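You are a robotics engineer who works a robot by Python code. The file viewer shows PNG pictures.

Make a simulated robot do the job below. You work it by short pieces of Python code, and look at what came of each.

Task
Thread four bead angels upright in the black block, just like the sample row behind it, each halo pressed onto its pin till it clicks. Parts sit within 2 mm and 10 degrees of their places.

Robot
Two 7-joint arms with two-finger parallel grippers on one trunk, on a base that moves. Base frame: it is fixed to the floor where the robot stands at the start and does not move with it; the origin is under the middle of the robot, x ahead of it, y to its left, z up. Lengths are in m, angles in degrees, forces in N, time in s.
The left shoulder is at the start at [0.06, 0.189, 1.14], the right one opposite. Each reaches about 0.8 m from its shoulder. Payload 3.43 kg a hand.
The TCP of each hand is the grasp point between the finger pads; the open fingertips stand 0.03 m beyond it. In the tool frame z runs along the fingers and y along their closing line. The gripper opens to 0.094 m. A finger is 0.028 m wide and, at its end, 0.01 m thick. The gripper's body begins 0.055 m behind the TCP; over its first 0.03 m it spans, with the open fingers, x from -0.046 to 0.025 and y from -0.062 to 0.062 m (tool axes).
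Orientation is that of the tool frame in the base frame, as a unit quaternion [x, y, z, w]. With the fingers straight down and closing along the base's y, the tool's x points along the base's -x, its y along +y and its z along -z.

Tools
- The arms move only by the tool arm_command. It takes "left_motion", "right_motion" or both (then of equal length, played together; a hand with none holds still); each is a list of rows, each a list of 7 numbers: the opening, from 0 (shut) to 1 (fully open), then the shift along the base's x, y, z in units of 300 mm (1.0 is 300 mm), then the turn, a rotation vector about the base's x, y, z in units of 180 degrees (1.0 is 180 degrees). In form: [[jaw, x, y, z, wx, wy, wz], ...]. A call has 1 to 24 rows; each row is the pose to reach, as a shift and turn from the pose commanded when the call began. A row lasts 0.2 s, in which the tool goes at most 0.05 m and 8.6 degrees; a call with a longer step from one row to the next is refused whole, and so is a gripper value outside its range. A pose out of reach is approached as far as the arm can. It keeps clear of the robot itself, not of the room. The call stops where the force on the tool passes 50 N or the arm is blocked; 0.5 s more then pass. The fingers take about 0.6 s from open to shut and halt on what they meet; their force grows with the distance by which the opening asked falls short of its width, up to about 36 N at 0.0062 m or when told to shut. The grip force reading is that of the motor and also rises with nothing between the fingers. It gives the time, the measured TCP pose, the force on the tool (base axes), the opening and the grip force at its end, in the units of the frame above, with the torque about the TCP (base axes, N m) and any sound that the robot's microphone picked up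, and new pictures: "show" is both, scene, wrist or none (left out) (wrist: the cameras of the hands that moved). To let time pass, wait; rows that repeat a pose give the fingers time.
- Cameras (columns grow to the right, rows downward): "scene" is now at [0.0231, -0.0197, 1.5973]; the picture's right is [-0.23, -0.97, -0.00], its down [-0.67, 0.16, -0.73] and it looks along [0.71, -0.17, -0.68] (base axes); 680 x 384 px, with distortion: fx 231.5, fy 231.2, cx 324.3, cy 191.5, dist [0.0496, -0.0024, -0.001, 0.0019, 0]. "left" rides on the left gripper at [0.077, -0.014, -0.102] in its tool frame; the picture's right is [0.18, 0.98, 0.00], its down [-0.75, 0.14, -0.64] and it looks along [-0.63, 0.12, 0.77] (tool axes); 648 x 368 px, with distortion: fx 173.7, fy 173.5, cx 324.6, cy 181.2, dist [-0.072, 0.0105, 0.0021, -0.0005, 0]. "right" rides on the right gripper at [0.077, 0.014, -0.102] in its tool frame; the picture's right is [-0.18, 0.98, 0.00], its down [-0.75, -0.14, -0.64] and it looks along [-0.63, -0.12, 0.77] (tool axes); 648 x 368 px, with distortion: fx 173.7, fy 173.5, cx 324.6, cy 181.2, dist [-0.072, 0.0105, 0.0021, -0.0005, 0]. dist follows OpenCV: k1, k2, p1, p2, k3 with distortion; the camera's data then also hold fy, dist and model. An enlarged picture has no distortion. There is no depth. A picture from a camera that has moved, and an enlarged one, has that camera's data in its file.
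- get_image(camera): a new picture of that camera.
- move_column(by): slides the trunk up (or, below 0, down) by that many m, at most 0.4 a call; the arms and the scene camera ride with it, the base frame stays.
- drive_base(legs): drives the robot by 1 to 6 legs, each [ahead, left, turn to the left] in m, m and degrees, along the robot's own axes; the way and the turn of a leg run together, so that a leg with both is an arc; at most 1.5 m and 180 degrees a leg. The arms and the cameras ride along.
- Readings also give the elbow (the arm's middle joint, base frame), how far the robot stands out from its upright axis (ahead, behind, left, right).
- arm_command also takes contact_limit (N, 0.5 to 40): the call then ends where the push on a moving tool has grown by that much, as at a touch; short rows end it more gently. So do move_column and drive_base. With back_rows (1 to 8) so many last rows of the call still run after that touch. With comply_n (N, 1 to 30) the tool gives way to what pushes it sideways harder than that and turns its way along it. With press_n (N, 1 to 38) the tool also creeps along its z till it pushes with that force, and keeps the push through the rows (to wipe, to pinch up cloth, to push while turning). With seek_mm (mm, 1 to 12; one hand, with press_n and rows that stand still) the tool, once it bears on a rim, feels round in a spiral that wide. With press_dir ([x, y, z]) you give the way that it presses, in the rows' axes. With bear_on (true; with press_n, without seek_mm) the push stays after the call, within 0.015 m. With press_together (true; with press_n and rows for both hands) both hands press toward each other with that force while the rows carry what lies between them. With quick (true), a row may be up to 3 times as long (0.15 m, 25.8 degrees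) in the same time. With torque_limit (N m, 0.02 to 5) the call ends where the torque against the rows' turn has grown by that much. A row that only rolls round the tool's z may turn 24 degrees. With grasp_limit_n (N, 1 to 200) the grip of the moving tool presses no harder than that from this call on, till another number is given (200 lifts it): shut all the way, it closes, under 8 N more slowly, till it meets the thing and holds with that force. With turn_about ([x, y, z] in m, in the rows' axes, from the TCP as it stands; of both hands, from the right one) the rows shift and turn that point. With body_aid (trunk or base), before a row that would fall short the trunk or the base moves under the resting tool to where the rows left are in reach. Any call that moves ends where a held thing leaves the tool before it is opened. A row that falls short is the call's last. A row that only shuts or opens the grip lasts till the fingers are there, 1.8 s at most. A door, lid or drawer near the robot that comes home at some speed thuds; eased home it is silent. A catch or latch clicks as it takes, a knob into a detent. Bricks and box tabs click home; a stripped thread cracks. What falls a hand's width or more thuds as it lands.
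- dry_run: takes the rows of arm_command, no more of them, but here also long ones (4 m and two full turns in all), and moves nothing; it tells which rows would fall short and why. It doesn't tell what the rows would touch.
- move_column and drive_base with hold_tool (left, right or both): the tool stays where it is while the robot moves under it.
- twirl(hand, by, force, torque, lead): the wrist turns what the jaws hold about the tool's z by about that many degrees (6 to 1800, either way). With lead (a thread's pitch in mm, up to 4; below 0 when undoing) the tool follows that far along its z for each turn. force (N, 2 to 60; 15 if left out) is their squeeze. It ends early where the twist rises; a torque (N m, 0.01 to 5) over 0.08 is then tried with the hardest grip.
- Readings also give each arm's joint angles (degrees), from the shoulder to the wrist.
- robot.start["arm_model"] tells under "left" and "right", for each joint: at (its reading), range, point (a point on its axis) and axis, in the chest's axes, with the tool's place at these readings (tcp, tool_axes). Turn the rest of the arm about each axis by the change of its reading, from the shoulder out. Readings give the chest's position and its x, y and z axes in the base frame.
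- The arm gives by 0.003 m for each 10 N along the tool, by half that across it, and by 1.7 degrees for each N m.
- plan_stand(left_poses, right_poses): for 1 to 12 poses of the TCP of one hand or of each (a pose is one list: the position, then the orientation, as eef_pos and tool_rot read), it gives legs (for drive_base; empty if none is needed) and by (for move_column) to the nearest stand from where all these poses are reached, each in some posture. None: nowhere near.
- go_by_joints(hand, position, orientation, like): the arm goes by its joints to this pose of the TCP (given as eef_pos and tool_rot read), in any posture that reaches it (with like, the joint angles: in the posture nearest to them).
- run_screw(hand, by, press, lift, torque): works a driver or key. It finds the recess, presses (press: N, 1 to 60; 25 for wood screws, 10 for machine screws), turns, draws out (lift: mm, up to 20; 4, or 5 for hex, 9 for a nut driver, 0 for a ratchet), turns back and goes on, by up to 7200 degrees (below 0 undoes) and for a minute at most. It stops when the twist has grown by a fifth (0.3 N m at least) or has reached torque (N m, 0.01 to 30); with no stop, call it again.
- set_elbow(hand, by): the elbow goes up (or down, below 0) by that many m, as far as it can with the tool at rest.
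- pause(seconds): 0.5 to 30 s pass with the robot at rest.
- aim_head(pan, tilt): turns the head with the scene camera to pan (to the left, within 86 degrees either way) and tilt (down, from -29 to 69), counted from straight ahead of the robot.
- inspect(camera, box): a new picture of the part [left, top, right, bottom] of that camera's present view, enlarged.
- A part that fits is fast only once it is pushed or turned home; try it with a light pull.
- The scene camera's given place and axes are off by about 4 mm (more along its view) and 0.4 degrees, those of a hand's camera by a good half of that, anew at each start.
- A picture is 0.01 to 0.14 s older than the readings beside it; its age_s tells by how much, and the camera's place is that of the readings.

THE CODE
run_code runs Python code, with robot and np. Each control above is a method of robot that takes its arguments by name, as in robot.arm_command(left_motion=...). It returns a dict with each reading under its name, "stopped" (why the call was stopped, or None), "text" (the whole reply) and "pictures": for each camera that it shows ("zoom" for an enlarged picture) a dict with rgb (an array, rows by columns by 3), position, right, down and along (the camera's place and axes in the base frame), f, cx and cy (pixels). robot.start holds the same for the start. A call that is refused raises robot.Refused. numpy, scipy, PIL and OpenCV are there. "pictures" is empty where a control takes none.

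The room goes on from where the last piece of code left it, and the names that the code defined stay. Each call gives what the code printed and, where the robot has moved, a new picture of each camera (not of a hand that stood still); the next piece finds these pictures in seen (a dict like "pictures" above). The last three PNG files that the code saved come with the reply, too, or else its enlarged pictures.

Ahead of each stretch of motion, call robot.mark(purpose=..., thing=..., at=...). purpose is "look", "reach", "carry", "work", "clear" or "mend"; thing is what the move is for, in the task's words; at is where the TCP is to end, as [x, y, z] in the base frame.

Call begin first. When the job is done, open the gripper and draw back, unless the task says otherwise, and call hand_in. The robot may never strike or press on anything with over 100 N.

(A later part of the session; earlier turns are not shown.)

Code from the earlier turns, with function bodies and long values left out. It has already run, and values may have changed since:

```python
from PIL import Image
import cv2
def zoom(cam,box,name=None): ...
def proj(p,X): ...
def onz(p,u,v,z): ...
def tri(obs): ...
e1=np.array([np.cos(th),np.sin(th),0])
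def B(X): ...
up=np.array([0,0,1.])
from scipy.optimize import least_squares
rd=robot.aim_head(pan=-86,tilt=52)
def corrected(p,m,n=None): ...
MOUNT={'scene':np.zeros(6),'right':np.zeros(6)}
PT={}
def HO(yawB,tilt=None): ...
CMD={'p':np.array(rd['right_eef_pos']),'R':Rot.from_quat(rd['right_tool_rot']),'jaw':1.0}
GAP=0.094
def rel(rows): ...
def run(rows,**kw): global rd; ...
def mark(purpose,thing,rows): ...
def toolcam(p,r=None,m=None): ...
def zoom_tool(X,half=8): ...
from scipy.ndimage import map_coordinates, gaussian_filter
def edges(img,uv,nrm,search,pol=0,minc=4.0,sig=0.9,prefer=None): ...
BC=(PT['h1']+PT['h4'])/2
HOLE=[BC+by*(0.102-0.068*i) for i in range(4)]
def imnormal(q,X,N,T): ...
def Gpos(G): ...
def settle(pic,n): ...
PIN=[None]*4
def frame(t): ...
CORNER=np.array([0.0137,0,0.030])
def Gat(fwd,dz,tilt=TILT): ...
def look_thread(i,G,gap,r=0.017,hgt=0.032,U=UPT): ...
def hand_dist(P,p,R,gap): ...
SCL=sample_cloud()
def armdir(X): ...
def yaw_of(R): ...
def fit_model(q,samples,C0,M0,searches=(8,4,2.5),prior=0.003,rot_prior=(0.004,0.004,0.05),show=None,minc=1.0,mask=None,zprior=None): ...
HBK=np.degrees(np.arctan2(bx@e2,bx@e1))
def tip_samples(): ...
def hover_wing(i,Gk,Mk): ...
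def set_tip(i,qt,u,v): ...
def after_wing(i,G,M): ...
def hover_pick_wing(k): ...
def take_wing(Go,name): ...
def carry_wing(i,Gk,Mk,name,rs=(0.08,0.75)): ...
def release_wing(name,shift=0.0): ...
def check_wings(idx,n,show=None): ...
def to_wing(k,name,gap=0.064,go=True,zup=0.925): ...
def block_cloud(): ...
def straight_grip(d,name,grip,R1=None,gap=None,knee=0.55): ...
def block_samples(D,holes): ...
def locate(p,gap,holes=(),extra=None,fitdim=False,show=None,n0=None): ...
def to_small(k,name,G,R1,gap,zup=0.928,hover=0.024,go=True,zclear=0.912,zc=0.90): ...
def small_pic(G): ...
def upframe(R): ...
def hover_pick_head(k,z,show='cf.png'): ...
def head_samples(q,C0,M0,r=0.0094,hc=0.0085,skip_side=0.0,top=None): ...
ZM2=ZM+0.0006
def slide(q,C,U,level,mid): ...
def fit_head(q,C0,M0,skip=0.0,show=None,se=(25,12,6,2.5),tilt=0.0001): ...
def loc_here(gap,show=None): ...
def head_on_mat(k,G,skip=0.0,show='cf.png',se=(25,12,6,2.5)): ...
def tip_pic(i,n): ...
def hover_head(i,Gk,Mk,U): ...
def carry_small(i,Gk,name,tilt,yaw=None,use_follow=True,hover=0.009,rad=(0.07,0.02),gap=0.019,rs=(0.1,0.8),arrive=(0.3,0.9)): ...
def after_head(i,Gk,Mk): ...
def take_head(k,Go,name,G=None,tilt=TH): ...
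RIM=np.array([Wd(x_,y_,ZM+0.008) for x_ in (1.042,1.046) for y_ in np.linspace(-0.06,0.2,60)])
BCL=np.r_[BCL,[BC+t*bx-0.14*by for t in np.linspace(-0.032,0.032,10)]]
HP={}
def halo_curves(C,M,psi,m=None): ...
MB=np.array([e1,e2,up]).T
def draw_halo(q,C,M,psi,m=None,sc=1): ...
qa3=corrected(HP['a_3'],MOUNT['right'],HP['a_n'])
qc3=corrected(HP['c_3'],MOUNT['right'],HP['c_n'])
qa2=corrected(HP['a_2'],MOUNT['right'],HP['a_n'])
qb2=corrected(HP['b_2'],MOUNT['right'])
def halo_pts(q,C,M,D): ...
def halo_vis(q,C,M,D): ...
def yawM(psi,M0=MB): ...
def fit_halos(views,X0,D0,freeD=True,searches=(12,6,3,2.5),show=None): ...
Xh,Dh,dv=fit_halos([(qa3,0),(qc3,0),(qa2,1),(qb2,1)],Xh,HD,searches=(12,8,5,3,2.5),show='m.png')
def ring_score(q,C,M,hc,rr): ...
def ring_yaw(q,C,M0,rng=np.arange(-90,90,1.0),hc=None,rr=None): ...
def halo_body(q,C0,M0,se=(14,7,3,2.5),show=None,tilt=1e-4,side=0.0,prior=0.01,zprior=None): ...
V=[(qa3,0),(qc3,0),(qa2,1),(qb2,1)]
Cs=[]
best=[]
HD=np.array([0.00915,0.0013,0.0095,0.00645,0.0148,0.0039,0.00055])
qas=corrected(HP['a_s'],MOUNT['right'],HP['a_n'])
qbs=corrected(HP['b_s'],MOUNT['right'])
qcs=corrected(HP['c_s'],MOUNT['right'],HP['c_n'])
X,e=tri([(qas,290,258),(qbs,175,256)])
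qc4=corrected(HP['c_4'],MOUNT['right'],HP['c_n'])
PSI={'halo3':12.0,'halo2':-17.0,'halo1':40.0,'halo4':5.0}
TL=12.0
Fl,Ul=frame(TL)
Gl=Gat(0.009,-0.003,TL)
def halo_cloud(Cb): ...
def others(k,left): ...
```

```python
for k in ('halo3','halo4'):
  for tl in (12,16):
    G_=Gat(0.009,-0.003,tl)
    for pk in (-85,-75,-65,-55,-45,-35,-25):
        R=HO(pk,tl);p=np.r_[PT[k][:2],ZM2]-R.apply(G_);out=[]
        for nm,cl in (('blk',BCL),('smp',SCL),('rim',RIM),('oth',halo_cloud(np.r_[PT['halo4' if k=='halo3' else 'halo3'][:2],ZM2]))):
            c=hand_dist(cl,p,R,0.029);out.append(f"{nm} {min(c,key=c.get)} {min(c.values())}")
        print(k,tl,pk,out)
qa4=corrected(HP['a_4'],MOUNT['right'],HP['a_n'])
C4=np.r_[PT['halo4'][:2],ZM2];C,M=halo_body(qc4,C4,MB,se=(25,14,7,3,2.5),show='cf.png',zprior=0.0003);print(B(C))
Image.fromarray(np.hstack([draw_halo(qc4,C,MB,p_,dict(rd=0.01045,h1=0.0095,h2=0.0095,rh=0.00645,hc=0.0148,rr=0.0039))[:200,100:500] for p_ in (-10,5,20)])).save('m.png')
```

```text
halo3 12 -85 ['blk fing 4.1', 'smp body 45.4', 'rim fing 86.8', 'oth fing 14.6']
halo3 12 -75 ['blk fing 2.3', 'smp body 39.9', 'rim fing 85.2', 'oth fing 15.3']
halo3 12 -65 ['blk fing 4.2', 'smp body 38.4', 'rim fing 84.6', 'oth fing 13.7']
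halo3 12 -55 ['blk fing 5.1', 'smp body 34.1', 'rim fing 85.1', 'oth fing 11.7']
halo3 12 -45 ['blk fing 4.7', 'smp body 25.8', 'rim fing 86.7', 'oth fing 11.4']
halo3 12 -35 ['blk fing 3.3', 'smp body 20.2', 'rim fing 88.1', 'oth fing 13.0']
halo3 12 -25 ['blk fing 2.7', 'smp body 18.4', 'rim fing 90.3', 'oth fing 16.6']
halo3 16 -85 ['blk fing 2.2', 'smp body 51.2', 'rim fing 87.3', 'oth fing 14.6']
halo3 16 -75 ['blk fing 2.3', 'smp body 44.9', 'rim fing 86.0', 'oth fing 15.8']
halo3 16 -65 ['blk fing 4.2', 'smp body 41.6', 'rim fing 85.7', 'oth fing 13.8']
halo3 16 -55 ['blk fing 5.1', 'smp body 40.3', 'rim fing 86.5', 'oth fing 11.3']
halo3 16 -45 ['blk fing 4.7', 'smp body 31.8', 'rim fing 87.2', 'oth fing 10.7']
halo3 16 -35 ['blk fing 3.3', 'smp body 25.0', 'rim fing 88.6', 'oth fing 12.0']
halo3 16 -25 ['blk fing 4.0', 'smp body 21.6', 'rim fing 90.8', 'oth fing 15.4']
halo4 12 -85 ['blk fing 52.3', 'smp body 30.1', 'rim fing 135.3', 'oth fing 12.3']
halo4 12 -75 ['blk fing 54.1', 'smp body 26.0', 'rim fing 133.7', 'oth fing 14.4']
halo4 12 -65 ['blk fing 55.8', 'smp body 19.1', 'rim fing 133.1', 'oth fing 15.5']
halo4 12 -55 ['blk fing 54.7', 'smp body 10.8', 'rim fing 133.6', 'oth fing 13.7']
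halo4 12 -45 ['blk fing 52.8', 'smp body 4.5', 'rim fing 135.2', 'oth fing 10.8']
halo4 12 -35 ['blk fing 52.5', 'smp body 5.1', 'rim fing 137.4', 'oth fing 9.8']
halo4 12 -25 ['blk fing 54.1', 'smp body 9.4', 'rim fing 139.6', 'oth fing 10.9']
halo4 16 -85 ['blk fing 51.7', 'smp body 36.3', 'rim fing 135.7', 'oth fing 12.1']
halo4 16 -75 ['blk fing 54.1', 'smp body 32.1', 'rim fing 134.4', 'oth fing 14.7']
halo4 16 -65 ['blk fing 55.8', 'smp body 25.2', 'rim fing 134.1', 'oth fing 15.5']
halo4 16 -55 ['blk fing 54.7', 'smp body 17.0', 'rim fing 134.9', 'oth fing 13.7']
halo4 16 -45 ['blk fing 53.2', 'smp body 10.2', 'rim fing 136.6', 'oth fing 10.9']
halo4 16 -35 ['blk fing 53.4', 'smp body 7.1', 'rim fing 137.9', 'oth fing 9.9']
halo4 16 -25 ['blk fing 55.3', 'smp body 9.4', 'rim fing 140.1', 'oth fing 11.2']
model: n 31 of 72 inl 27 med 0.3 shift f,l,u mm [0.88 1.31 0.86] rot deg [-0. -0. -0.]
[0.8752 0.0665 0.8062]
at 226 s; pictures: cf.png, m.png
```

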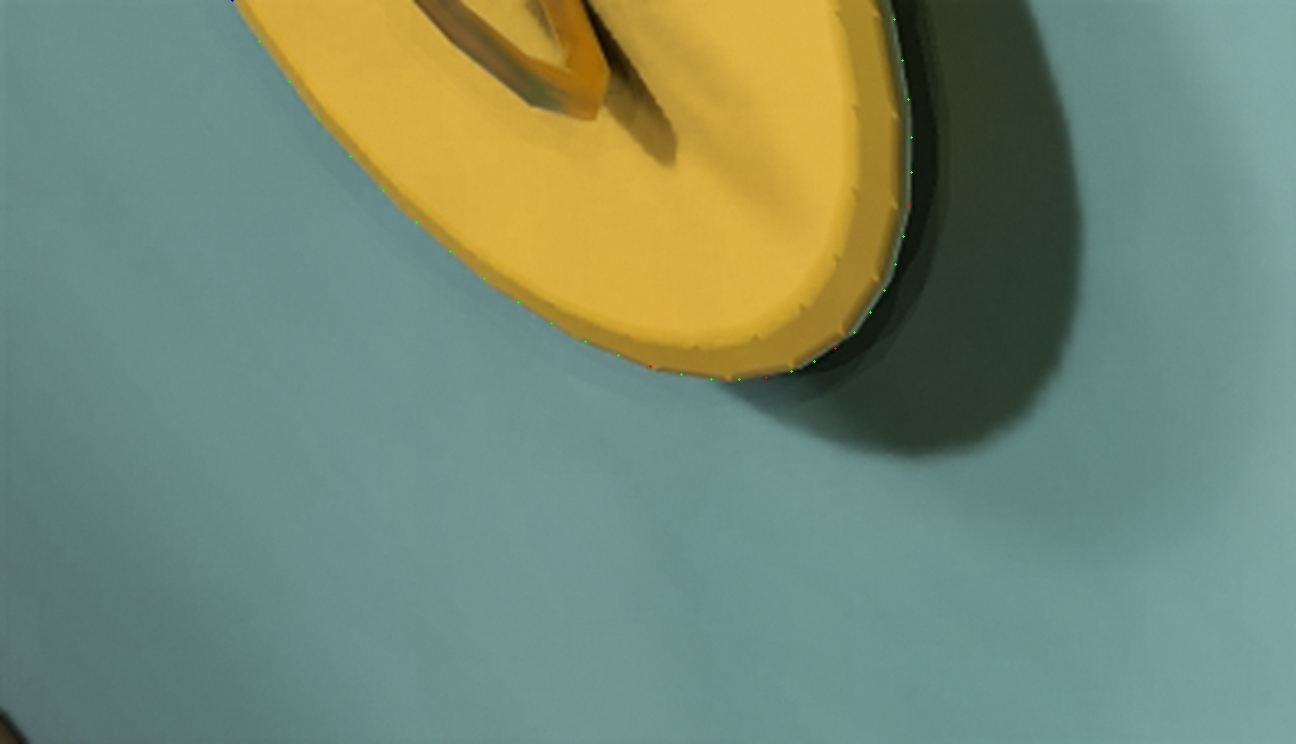

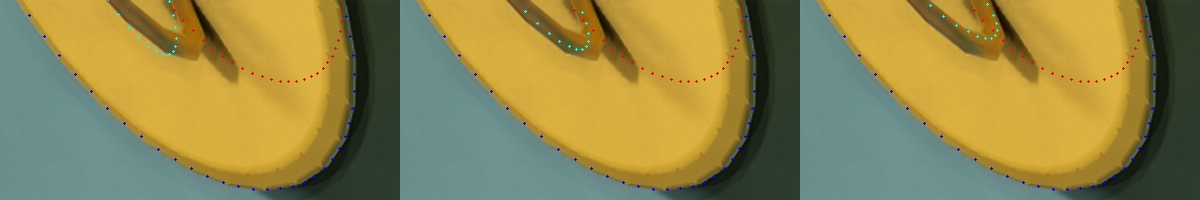

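```python
PSI['halo4']=4.0
rows=to_small('halo4','halo',Gl,HO(-70,TL),0.031,zup=0.935,zclear=0.915,go=False)
print([ (round(yaw_of(R_)), np.round(B(p_+R_.apply(Gl)),3).tolist(),round(j*GAP,4)) for j,p_,R_ in rows])
```

```text
15 every row is in reach
clear [7.6, 14.9, 26.6, 27.2, 26.4, 32.5, 38.4, 46.3, 58.3, 49.0, 40.2, 40.5, 34.1, 30.7, 26.7, 22.8]
[(-4, [0.992, 0.139, 0.9], np.float64(0.0235)), (-4, [0.992, 0.139, 0.914], np.float64(0.0235)), (-9, [0.984, 0.134, 0.93], np.float64(0.0235)), (-16, [0.968, 0.124, 0.928], np.float64(0.031)), (-24, [0.955, 0.116, 0.924], np.float64(0.031)), (-31, [0.942, 0.108, 0.92], np.float64(0.031)), (-38, [0.931, 0.101, 0.917], np.float64(0.031)), (-45, [0.919, 0.093, 0.913], np.float64(0.031)), (-52, [0.907, 0.086, 0.909], np.float64(0.031)), (-60, [0.894, 0.078, 0.901], np.float64(0.031)), (-67, [0.882, 0.07, 0.887], np.float64(0.031)), (-70, [0.876, 0.066, 0.866], np.float64(0.031)), (-70, [0.874, 0.065, 0.848], np.float64(0.031)), (-70, [0.874, 0.065, 0.836], np.float64(0.031)), (-70, [0.874, 0.065, 0.829], np.float64(0.031))]
at 226 s; pictures: scene
```

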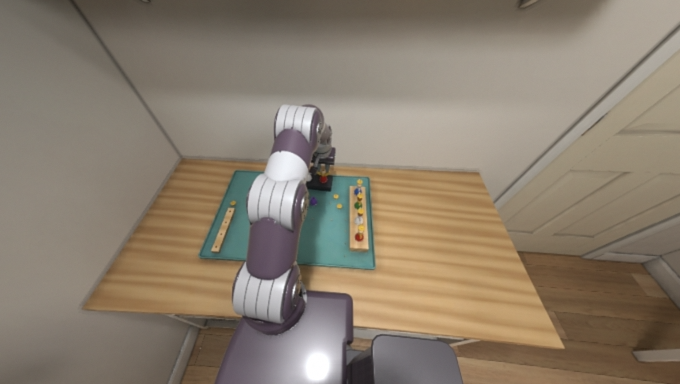

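```python
mark('reach','halo',rows); run(rows)
def halo_pic(G,U=None):
    U=Ul if U is None else U;return zoom_tool([G+0.021*U,G-0.004*U],15)
def halo_on_mat(k,G,side=0.0,show='cf.png',se=(25,12,6,2.5)):
    z=halo_pic(G);p,R=CMD['p'],CMD['R'];Mo=upframe(R);q=toolcam(z);C0=R.inv().apply(np.r_[PT[k][:2],ZM2]-p)
    C,M=halo_body(q,C0,Mo,se,show=show,side=side)
    C,M=halo_body(q,C,Mo,(4,2.5),show=show,side=side)
    pk=ring_yaw(q,C,Mo);Go=slide(q,C,Mo[:,2],C0,0.007)
    X=p+R.apply(Go);print(k,'at',B(X),'map diff',np.round(B(X-PT[k])[:2]*1000,1),'size depth',round((C-Go)@Mo[:,2]*1000,1),'ring in hand',pk,'heading',yaw_of(R));PT[k]=np.r_[X[:2],PT[k][2]]
    im=draw_halo(q,C,Mo,pk[0][0],dict(rd=0.01045,h1=0.0095,h2=0.0095,rh=0.00645,hc=0.0148,rr=0.0039));Image.fromarray(im).save('ring.png')
    return Go,Mo,pk[0][0]
def fix_here(gap):
    try: return loc_here(gap)
    except Exception as ex:
        print('no block fix',ex);z=robot.get_image(camera='right')['pictures']['right'];settle(z,None)
n=fix_here(0.031)
Go,Mo,ps=halo_on_mat('halo4',Gl-0.024*Ul)
```

```text
t 229.8 stop None tcp [0.8712 0.0663 0.8638] err mm [-2.5 -0.7 -0.7] deg [ 0.13  0.05 -0.1 ] F [-0.1  0.6 -0.2] gap 0.0309 grip 0.1 q [103.2, 40.2, 29.8, 83.7, -27.5, 21.8, 82.0] chest z 1.1491
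    ["right joints allow a turn about the tool's z of: [90.0, -260.0]"]
locate: n [13, 15, 0, 24, 0] med 0.07 inl 52 corr [ 0.41  0.89 -0.05] [0.5 0.1 0.4]
true-cmd [-0.4 -1.3 -1.1] [ 0.18  0.04 -0.01]
model: n 87 of 87 inl 70 med 0.38 shift f,l,u mm [-0.48  0.56 -0.44] rot deg [-0. -0. -0.]
model: n 88 of 88 inl 71 med 0.38 shift f,l,u mm [-0.01  0.    0.02] rot deg [-0. -0. -0.]
halo4 at [0.8746 0.0662 0.8054] map diff [0.3 1. ] size depth -0.4 ring in hand [(79.0, 30.4), (-90.0, 28.5)] heading -70.01057386516489
at 230 s; pictures: scene, right, cf.png, ring.png
```

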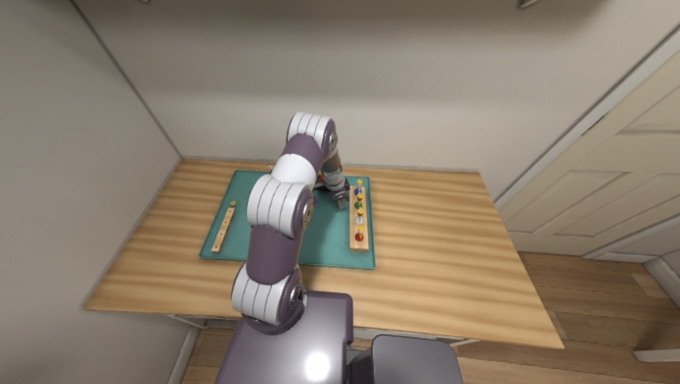

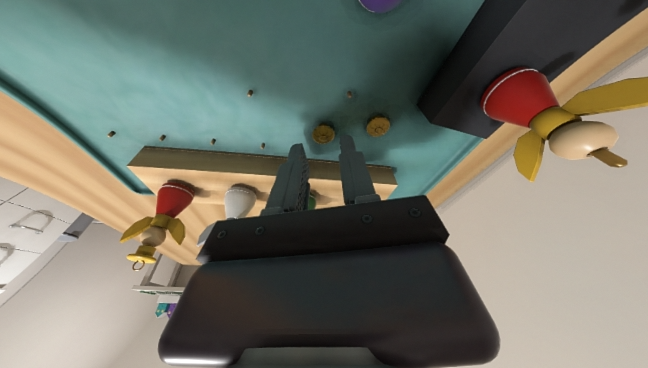

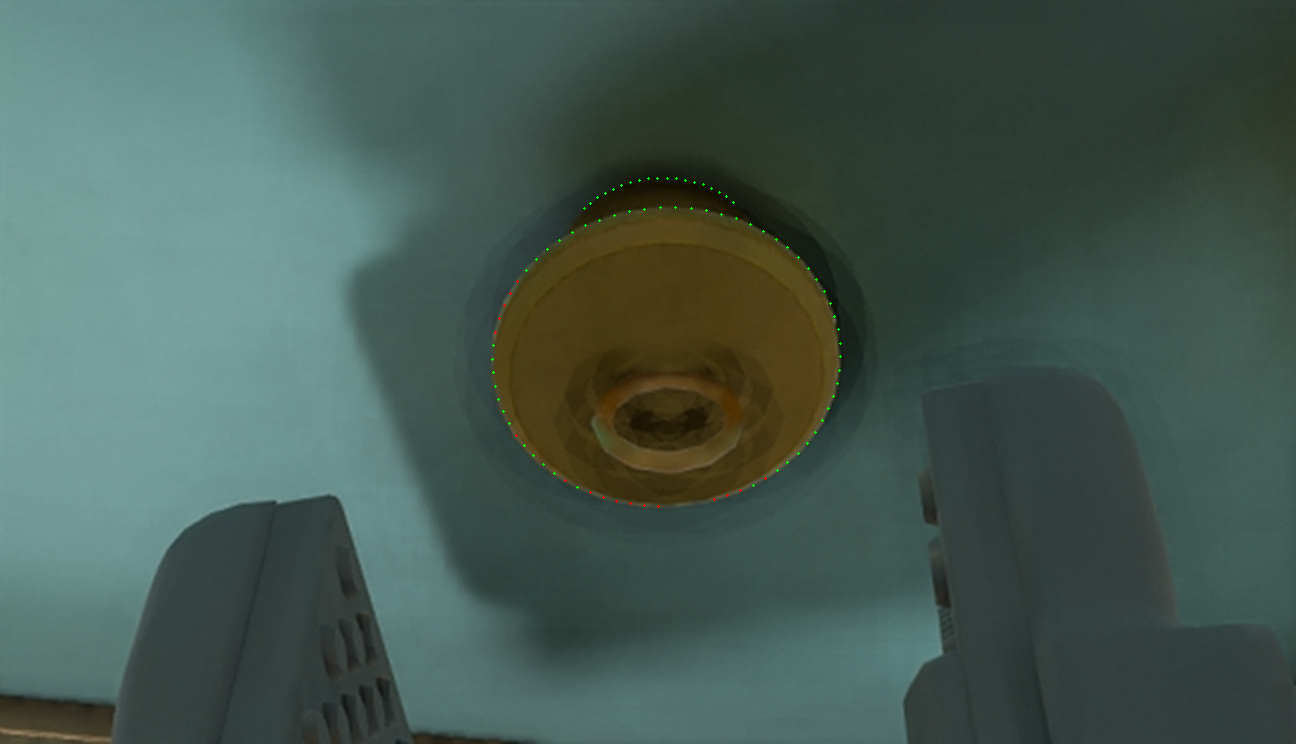

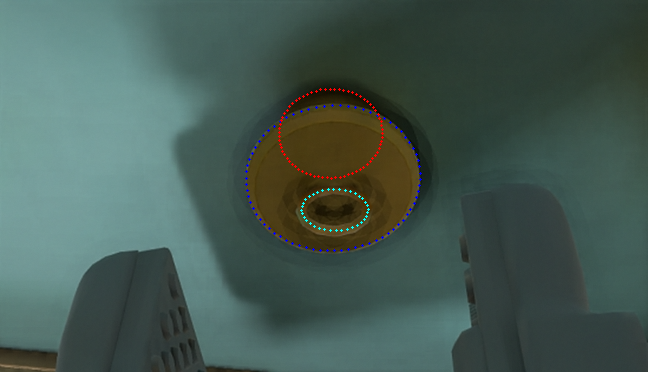

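```python
HP['d_3']=zoom('right',[355,108,400,145]);HP['d_n']=n
straight_grip(CMD['R'].apply(Go-Gl),'halo',30)
n=fix_here(0.019)
Gk,Mk,ps=halo_on_mat('halo4',Gl,side=0.1,se=(14,7,3,2.5));print('fwd',(Gk-CORNER)@Fl,'dz',(Gk-CORNER)@Ul,'y',Gk[1])
```

```text
offset [  0.7148   2.1867 -22.8088]
t 231.6 stop None tcp [0.8707 0.0682 0.8413] err mm [-3.4  0.4  0.7] deg [-0.06  0.28  0.05] F [ 0.6 -0.5 -0.4] gap 0.0198 grip 28.7 q [102.9, 43.1, 31.3, 81.2, -29.7, 20.4, 84.6] chest z 1.1491
    ["right joints allow a turn about the tool's z of: [90.0, -260.0]"]
locate: n [8, 18, 0, 24, 0] med 0.08 inl 50 corr [ 2.26  2.48 -0.77] [1.  0.8 0.3]
true-cmd [-0.9  0.9  0.8] [-0.01  0.24 -0.07]
model: n 69 of 75 inl 63 med 0.32 shift f,l,u mm [ 0.87 -0.83 -1.07] rot deg [ 0. -0.  0.]
model: n 69 of 75 inl 63 med 0.32 shift f,l,u mm [ 0. -0. -0.] rot deg [ 0. -0. -0.]
halo4 at [0.874  0.066  0.8054] map diff [-0.7 -0.2] size depth -1.1 ring in hand [(79.0, 43.9), (-84.0, 41.1)] heading -70.08001254997362
fwd 0.010093225471495515 dz -0.0038222969653714414 y -3.587768795506162e-05
at 232 s; pictures: scene, right, cf.png, ring.png
```

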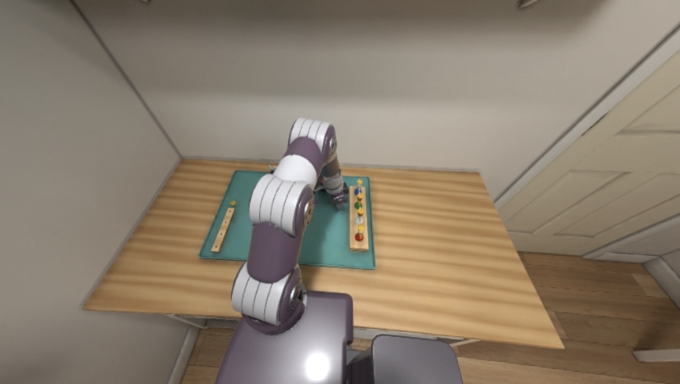

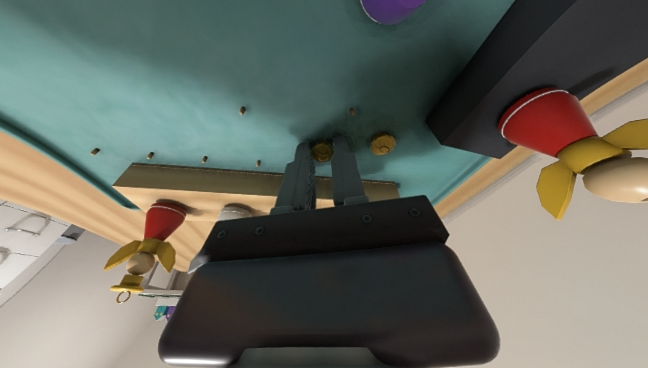

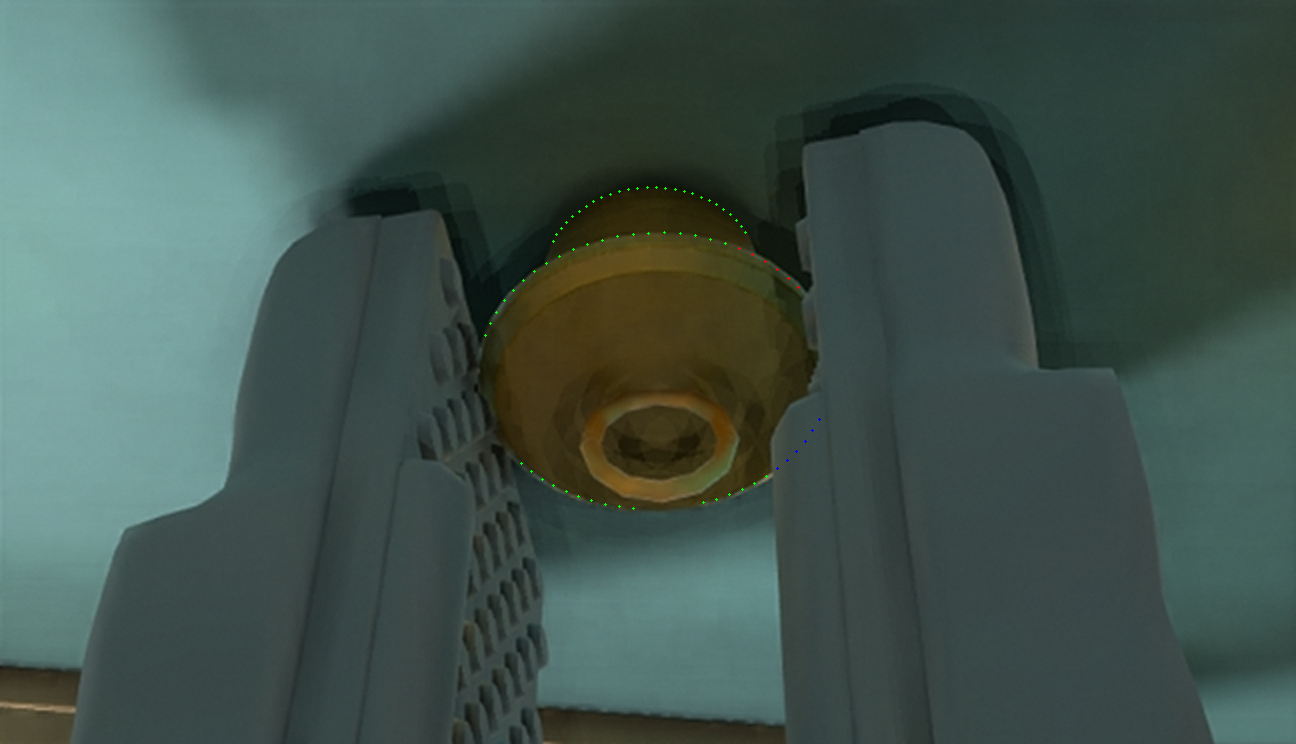

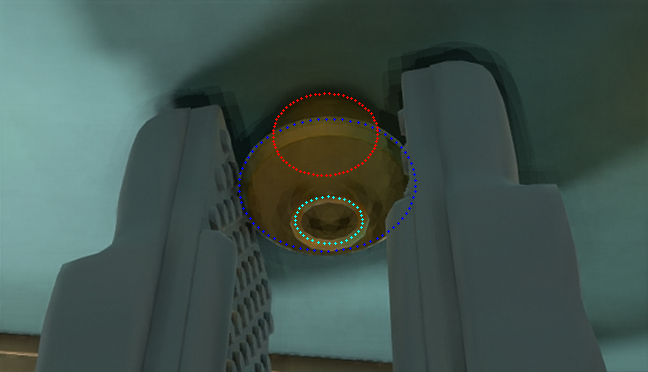

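```python
def ring_fit(q,C,M0,psi0,show=None,searches=(4,3,2.5)):
    x=np.array([psi0,0,0,0,0,0.]);img=q['rgb'].astype(float)
    def P(x):
        D=HD.copy();D[5]+=x[4];D[6]+=x[5];M=yawM(x[0],M0);X,N,T,K=halo_pts(q,C+x[1:4],M,D);s=K>=2;return X[s],N[s],T[s],M
    for se in searches:
        X,N,T,M=P(x);uv,n=imnormal(q,X,N,T);off,ok,st=edges(img,uv,n,se,0,2.0,prefer=se);ok&=((X-C)@M[:,2])>0.0118;tg=uv+off[:,None]*n
        f=lambda x:np.r_[((proj(q,P(x)[0][ok])-tg[ok])*n[ok]).sum(1)/0.7,(x[0]-psi0)/30,x[1:4]/0.0002,x[4:]/0.0002]
        s=least_squares(f,x,x_scale=[5]+[.001]*5,loss='cauchy',f_scale=1.5);x=s.x
    r=s.fun[:ok.sum()]*0.7;sd=np.sqrt(np.linalg.inv(s.jac.T@s.jac)[0,0])
    print('ring',round(x[0],1),'+-',round(sd,1),'n',int(ok.sum()),'inl',int((np.abs(r)<1).sum()),np.round(x[1:]*1000,2))
    if show:
        U=proj(q,P(x)[0][ok]);c=U.mean(0).astype(int);im=cv2.resize(q['rgb'],None,fx=4,fy=4,interpolation=cv2.INTER_CUBIC).copy()
        for (a_,b_),rr in zip(U,r): cv2.circle(im,(int(4*a_+2),int(4*b_+2)),2,(0,255,0) if abs(rr)<1 else (255,0,0),-1)
        Image.fromarray(im[max(0,4*c[1]-220):4*c[1]+220,max(0,4*c[0]-300):4*c[0]+300]).save(show)
    return x[0]
z=halo_pic(Gk);q=toolcam(z);C,M=halo_body(q,Gk,Mk,(4,2.5),side=0.1)
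for p0 in (72,80,90): ring_fit(q,C,Mk,p0,show='ring.png' if p0==80 else None)
qd3=corrected(HP['d_3'],MOUNT['right'],HP['d_n']);C,M=halo_body(qd3,np.r_[PT['halo3'][:2],ZM2],MB,(14,7,3,2.5),zprior=0.0005);print(B(C),ring_yaw(qd3,C,MB));ring_fit(qd3,C,MB,12)
ring_fit(qa3,Cs[0],MB,12);ring_fit(qc3,Cs[1],MB,12);ring_fit(qa2,Cs[2],MB,-17);ring_fit(qb2,Cs[3],MB,-17)
```

```text
model: n 69 of 75 inl 62 med 0.28 shift f,l,u mm [ 0.93 -0.13 -1.05] rot deg [ 0. -0. -0.]
ring 80.9 +- 0.6 n 56 inl 56 [-0.11  0.04 -0.06  0.03  0.06]
ring 81.0 +- 0.6 n 56 inl 56 [-0.11  0.04 -0.06  0.03  0.06]
ring 81.0 +- 0.6 n 56 inl 56 [-0.11  0.04 -0.06  0.03  0.06]
model: n 91 of 93 inl 73 med 0.36 shift f,l,u mm [-0.55  0.56  0.11] rot deg [ 0. -0.  0.]
[0.9231 0.0819 0.8055] [(-16.0, 26.1), (48.0, 23.7)]
ring 14.5 +- 0.4 n 56 inl 46 [-0.03  0.01 -0.02 -0.06  0.06]
ring 14.1 +- 0.4 n 57 inl 55 [ 0.    0.03 -0.03 -0.01  0.01]
ring 14.2 +- 0.3 n 55 inl 54 [-0.04  0.01 -0.   -0.03  0.01]
ring -15.8 +- 0.4 n 54 inl 52 [-0.01  0.01 -0.01 -0.01  0.01]
ring -15.7 +- 0.4 n 57 inl 54 [-0.    0.   -0.   -0.01  0.01]
at 232 s; pictures: ring.png
```

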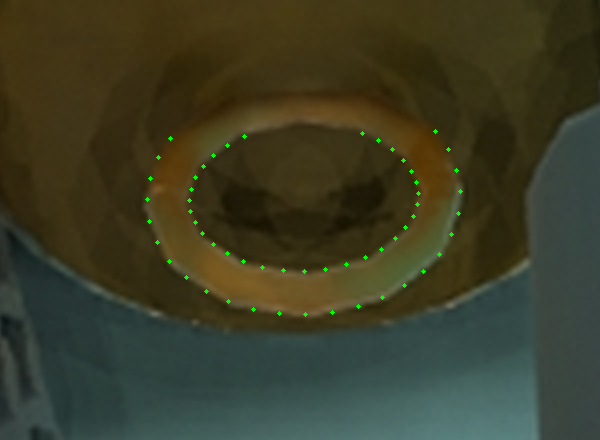

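```python
PSI.update(halo3=14.2,halo2=-15.8)
def hover_halo(i,Gk,Mk,ps):
    n=look_thread(i,Gk,0.02);z=halo_pic(Gk);q=toolcam(z)
    C,M=halo_body(q,Gk,Mk,(8,4,2.5),side=0.1,tilt=0.05,show='cf.png');G=slide(q,C+0.007*(M[:,2]-Mk[:,2]),Mk[:,2],Gk,0.007)-0.007*(M[:,2]-Mk[:,2])
    ps=ring_fit(q,C,M,ps)
    print('moved in grip',np.round((G-Gk)*1000,2),'axis',np.round(np.degrees(B(CMD['R'].apply(M[:,2]))[:2]),1),'ring to row',round(ps+yaw_of(CMD['R'])-HBK-90,1))
    print('halo-hole',B(Gpos(G)-HOLE[i])*1000)
    z=zoom_tool([Gk+0.012*Ul,Gk-0.03*Ul],8);qt=corrected(z,MOUNT['right'],n);im=z['rgb'].copy()
    for h in np.arange(0.0645,0.0746,0.002):
        u,v=proj(qt,np.r_[HOLE[i][:2],BC[2]+h]);cv2.circle(im,(int(round(u)),int(round(v))),1,(255,0,255),-1)
    u,v=proj(toolcam(z),G);cv2.circle(im,(int(round(u)),int(round(v))),2,(0,255,255),-1)
    Image.fromarray(im).save('tip.png');return G,M,n,qt
ps=81.0
if carry_small(3,Gk,'halo',TL,yaw=HBK+90-ps,use_follow=False,hover=0.006,gap=0.02):
    G2,M2,n,qt=hover_halo(3,Gk,Mk,ps)
```

```text
17 every row is in reach
clear [23.2, 27.6, 36.3, 38.9, 35.1, 38.8, 46.4, 58.5, 64.0, 71.2, 65.7, 53.9, 44.8, 40.2, 29.6, 19.8, 15.4]
t 235.5 stop None tcp [0.9832 0.1385 0.9494] err mm [-2.1 -0.9 -1.2] deg [ 0.6  -0.19 -0.12] F [ 0.4 -0.1  0.1] gap 0.0198 grip 28.1 q [97.8, 46.4, 12.9, 73.7, 5.4, 35.2, -16.7] chest z 1.1491
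    ["right joints allow a turn about the tool's z of: [190.0, -150.0]"]
locate: n [13, 69, 13, 24, 0] med 0.05 inl 118 corr [ 0.89  0.75 -0.5 ] [ 0.4 -1.2 -0. ]
true-cmd [-0.1 -0.2 -1. ] [ 0.53 -0.22 -0.  ]
model: n 68 of 75 inl 63 med 0.26 shift f,l,u mm [ 0.28 -0.05 -0.33] rot deg [-0.06  0.36 -0.  ]
ring 81.6 +- 0.7 n 49 inl 44 [0.01 0.05 0.01 0.   0.05]
moved in grip [ 0.01 -0.   -0.  ] axis [-0.1 -0.7] ring to row 0.6
halo-hole [ 0.0029  0.0912 79.501 ]
at 235 s; pictures: scene, right, cf.png, tip.png
```

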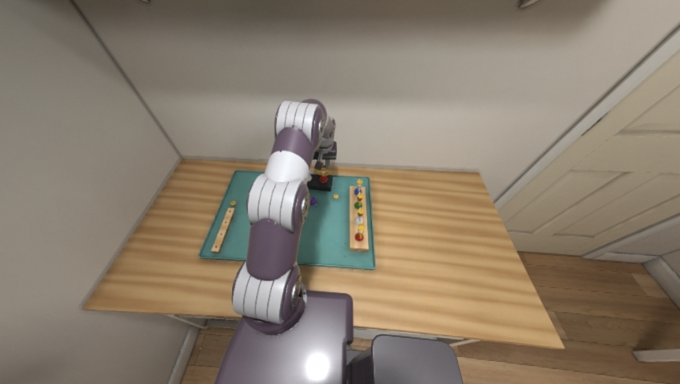

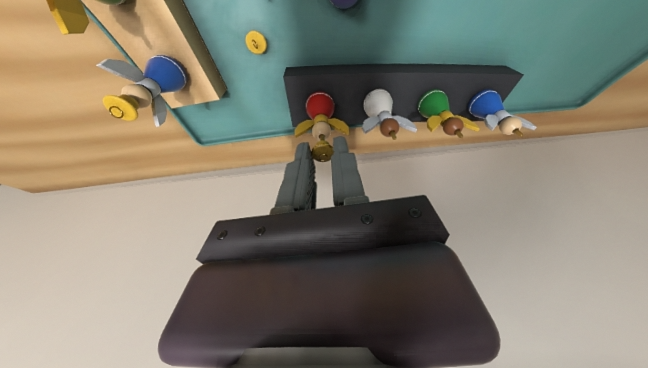

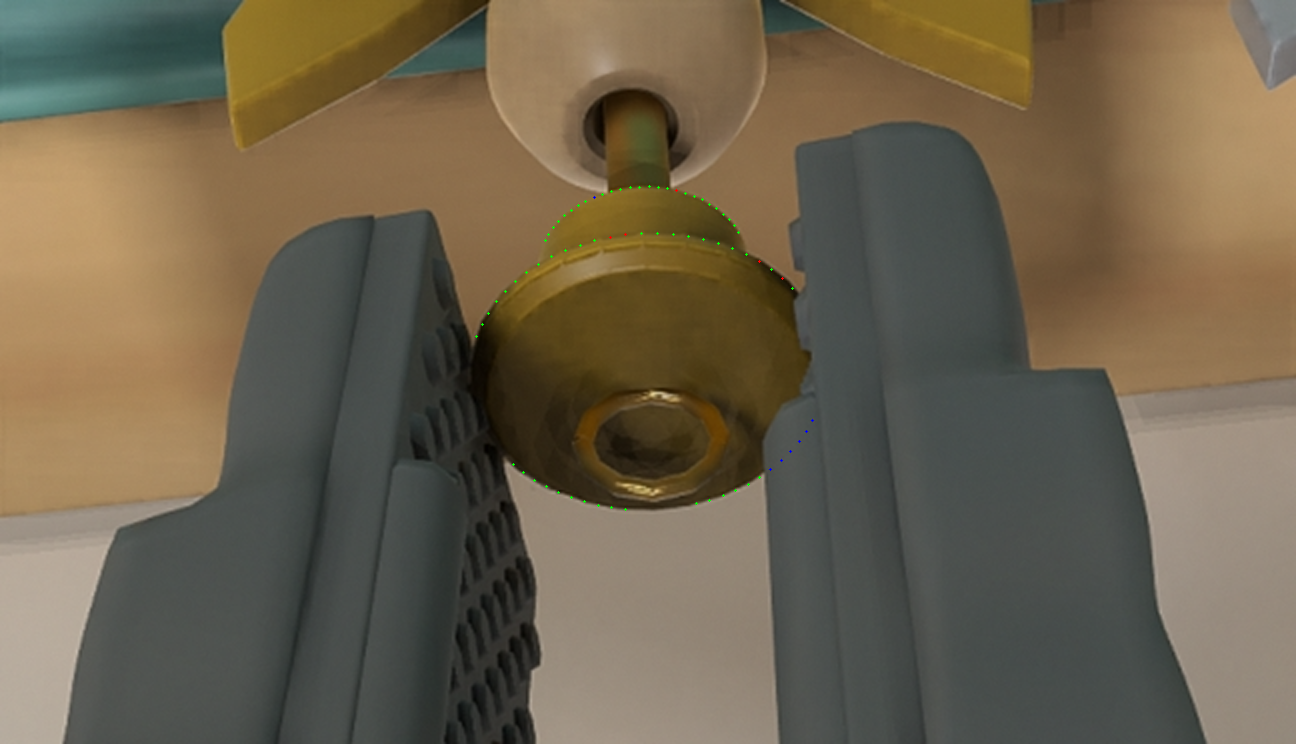

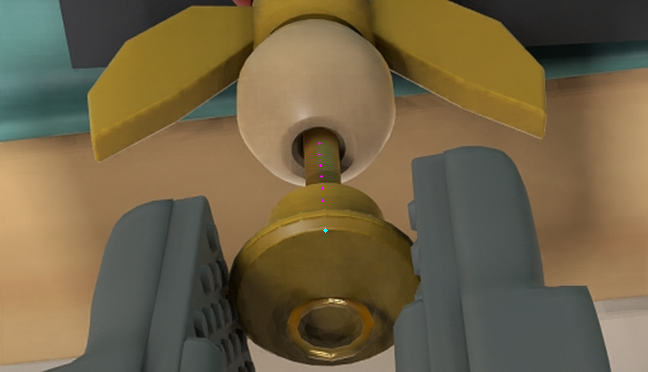

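```python
def halo_state(i,Gk,Mk,show='cf.png'):
    n=look_thread(i,Gk,0.02);z=halo_pic(Gk);q=toolcam(z)
    C,M=halo_body(q,Gk,Mk,(8,4,2.5),side=0.1,tilt=0.05,show=show)
    print('in grip (size based)',np.round((C-Gk)@Mk*1000,2),'axis',np.round(np.degrees(B(CMD['R'].apply(M[:,2]))[:2]),1));e=B(Gpos(Gk)-HOLE[i])*1000;print('halo-hole',e);return e
def down_rows(lat,D,clear,step=0.002):
    g0=CMD['p'].copy();zs=[(0.7,0.2*clear),(1,0.55*clear)];z_=0.55*clear
    while z_<D-1e-6: z_=min(D,z_+step);zs.append((1,z_))
    return [(0.0,g0+lat*a_-z_*up,CMD['R']) for a_,z_ in zs]
d=PIN[3]-Gpos(G2);lat=d*[1,1,0]-0.0002*e1;print(B(lat)*1000)
rows=down_rows(lat,Gpos(G2)[2]-BC[2]-0.064,0.005)
mark('carry','halo',rows);run(rows,contact_limit=4);print(rd['text'][:1500])
halo_state(3,G2,Mk)
```

```text
[-0.0032  0.0984 -0.    ]
t 237.9 stop stopped in row 9 (right hand): the force on the tool changed by as much as was asked; the commanded pose now lies on the row's line, as far along as the tool got tcp [0.9847 0.1384 0.9369] err mm [0. 0. 0.] deg [ 0.04  0.15 -0.1 ] F [-1.7 -1.1  0.8] gap 0.0198 grip 28.3 q [97.7, 47.9, 13.3, 73.0, 5.5, 34.1, -16.7] chest z 1.149
    ["right joints allow a turn about the tool's z of: [190.0, -150.0]", 'heard: snap', "stopped in row 9 (right hand): the force on the tool changed by as much as was asked; the commanded pose now lies on the row's line, as far along as the tool got"]
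clock: 237.9
left_eef_pos: [0.3736, 0.4319, 1.0923]
left_tool_rot: [-0.551, 0.835, 0.001, -0.001]
left_contact_force: [-0.3, 0.1, -0.6]
left_moment: [0.02, 0.02, -0.02]
left_finger_gap: 0.0939
left_finger_force: 0.0
left_joint angles: [-16.1, 2.7, 27.7, 95.4, 0.0, 54.3, 16.1]
left_elbow: [0.2217, 0.2454, 1.4248]
right_eef_pos: [0.9605, -0.2574, 0.9369]
right_tool_rot: [0.159, 0.982, -0.012, 0.105]
right_contact_force: [-2.0, -0.3, 0.8]
right_moment: [-0.01, 0.08, 0.02]
right_finger_gap: 0.0198
right_finger_force: 28.3
right_joint angles: [97.7, 47.9, 13.3, 73.0, 5.5, 34.1, -16.7]
right_elbow: [0.7304, -0.1355, 1.3053]
right joints allow a turn about the tool's z of: [190.0, -150.0]
trunk travel left (down, up): [-0.722, 0.268]
robot x, y, heading: [0.2943, 0.0283, 66.9]
stands out: [0.452, 0.26, 0.268, 0.754]
chest position: [0.2998, 0.0252, 1.149]
chest axes: [[0.3917, 0.9201, -0.0001], [-0.9201, 0.3917, 0.0016], [0.0015, -0.0006, 1.0]]
head pan, tilt: [-85.9, 52.1]
heard: snap
stopped in row 9 (right hand): the force on the tool changed by as much as was asked; the commanded pose now lies on the row's line, as far along as the tool got
locate: n [18, 70, 13, 24, 0] med 0.06 inl 123 corr [ 1.1   0.25 -1.18] [-0.6 -0.6  1.2]
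true-cmd [ 1.7  0.7 -0.1] [ 0.01  0.09 -0.  ]
model: n 70 of 75 inl 63 med 0.15 shift f,l,u mm [ 0.22 -0.08 -0.39] rot deg [-0.56  1.2   0.  ]
in grip (size based) [ 0.22 -0.08 -0.39] axis [ 0.8 -0.1]
halo-hole [ 1.0787 -0.0456 66.7638]
at 238 s; pictures: scene, right, cf.png
```

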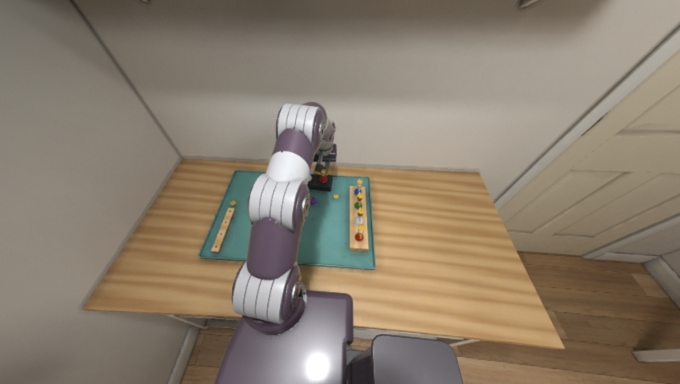

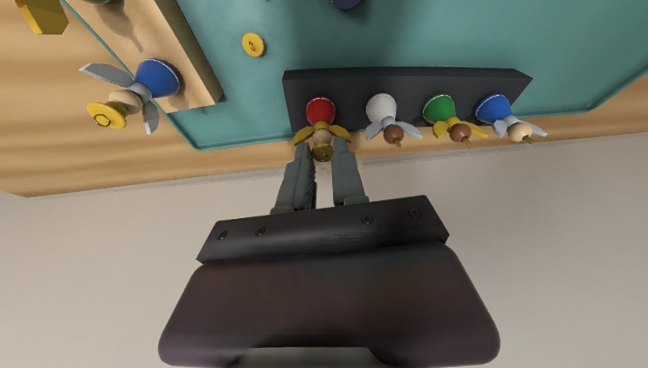

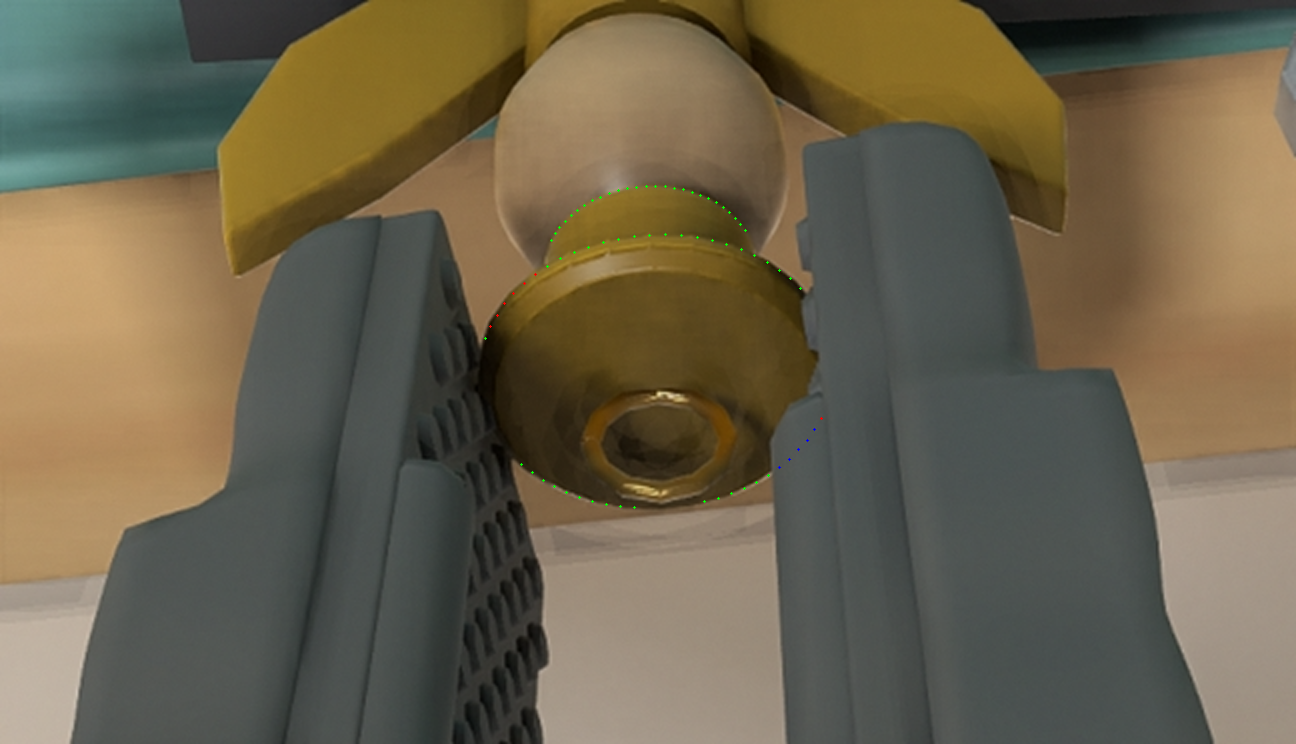

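```python
g0=CMD['p'].copy();R=CMD['R'];lat=-0.0008*e1
rows=[(0.0,g0+lat*a_-z_*up,R) for a_,z_ in [(0.5,0.0015),(1,0.003),(1,0.004)]]
mark('work','halo',rows);run(rows,contact_limit=14)
halo_state(3,G2,Mk)
```

```text
t 238.7 stop None tcp [0.9839 0.1377 0.9362] err mm [-1.7 -1.3  3.4] deg [-0.03 -0.19 -0.12] F [-0.4 -0.7  8.1] gap 0.0198 grip 27.8 q [97.8, 47.9, 13.5, 73.1, 5.6, 33.6, -16.9] chest z 1.1489
    ["right joints allow a turn about the tool's z of: [190.0, -150.0]"]
locate: n [18, 69, 13, 24, 0] med 0.07 inl 123 corr [ 0.73  1.26 -1.12] [ 1.4 -0.2 -0. ]
true-cmd [-0.   0.1  4.2] [-0.09 -0.31 -0.04]
model: n 70 of 75 inl 62 med 0.17 shift f,l,u mm [ 0.21 -0.07 -0.37] rot deg [-0.5   1.19  0.  ]
in grip (size based) [ 0.21 -0.07 -0.37] axis [ 0.5 -0.1]
halo-hole [ 0.4483  0.0098 66.9724]
at 239 s; pictures: scene, cf.png
```

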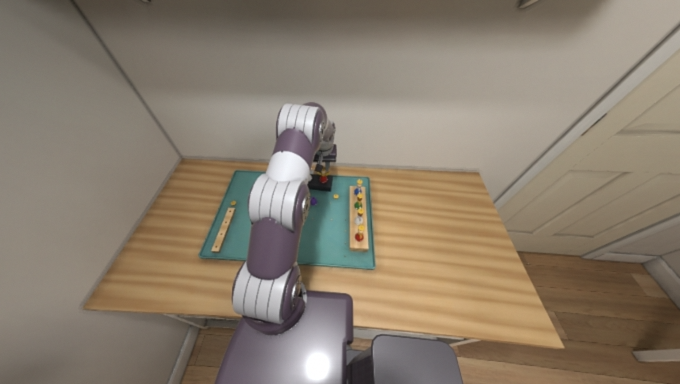

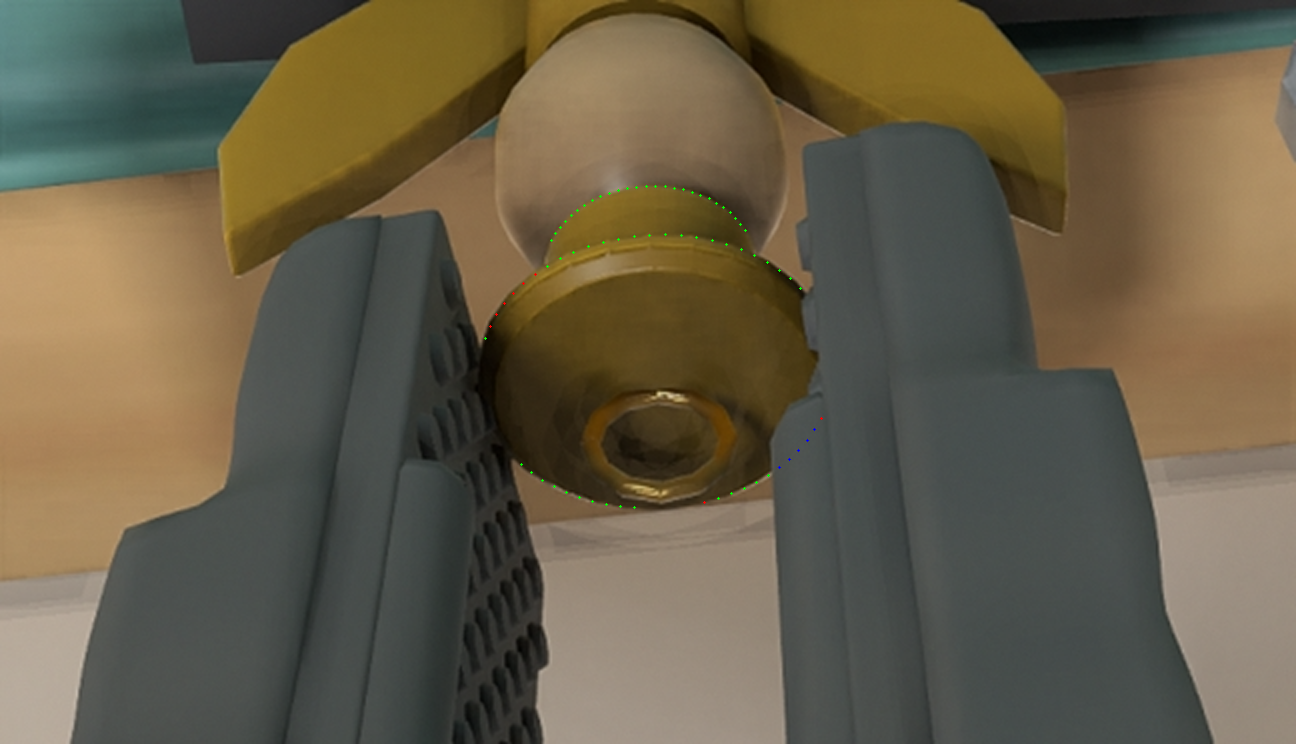

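```python
g0=CMD['p'].copy();R=CMD['R']
rows=[(0.0,g0+z_*up,R) for z_ in (0.003,0.0055,0.007)]
mark('work','halo',rows);run(rows,contact_limit=14)
halo_state(3,G2,Mk)
z=zoom_tool([G2+0.012*Ul,G2-0.075*Ul],14);Image.fromarray(z['rgb']).save('pull.png')
```

```text
t 239.7 stop None tcp [0.9831 0.1391 0.9403] err mm [-2.5 -0.  -3.7] deg [-0.01  0.34  0.04] F [ 0.3 -0.2 -0.6] gap 0.0198 grip 28.1 q [97.8, 47.3, 13.4, 73.3, 5.6, 34.1, -16.8] chest z 1.1489
    ["right joints allow a turn about the tool's z of: [190.0, -150.0]"]
locate: n [18, 70, 13, 24, 0] med 0.06 inl 123 corr [ 1.12  1.87 -0.94] [-0.1 -0.8  1.3]
true-cmd [-0.  -0.1 -4.8] [0.08 0.24 0.02]
model: n 70 of 75 inl 63 med 0.19 shift f,l,u mm [ 0.13 -0.06 -0.27] rot deg [-0.48  1.21  0.  ]
in grip (size based) [ 0.13 -0.06 -0.27] axis [ 0.7 -0.2]
halo-hole [ 0.2809 -0.0843 69.1243]
at 240 s; pictures: scene, cf.png, pull.png
```

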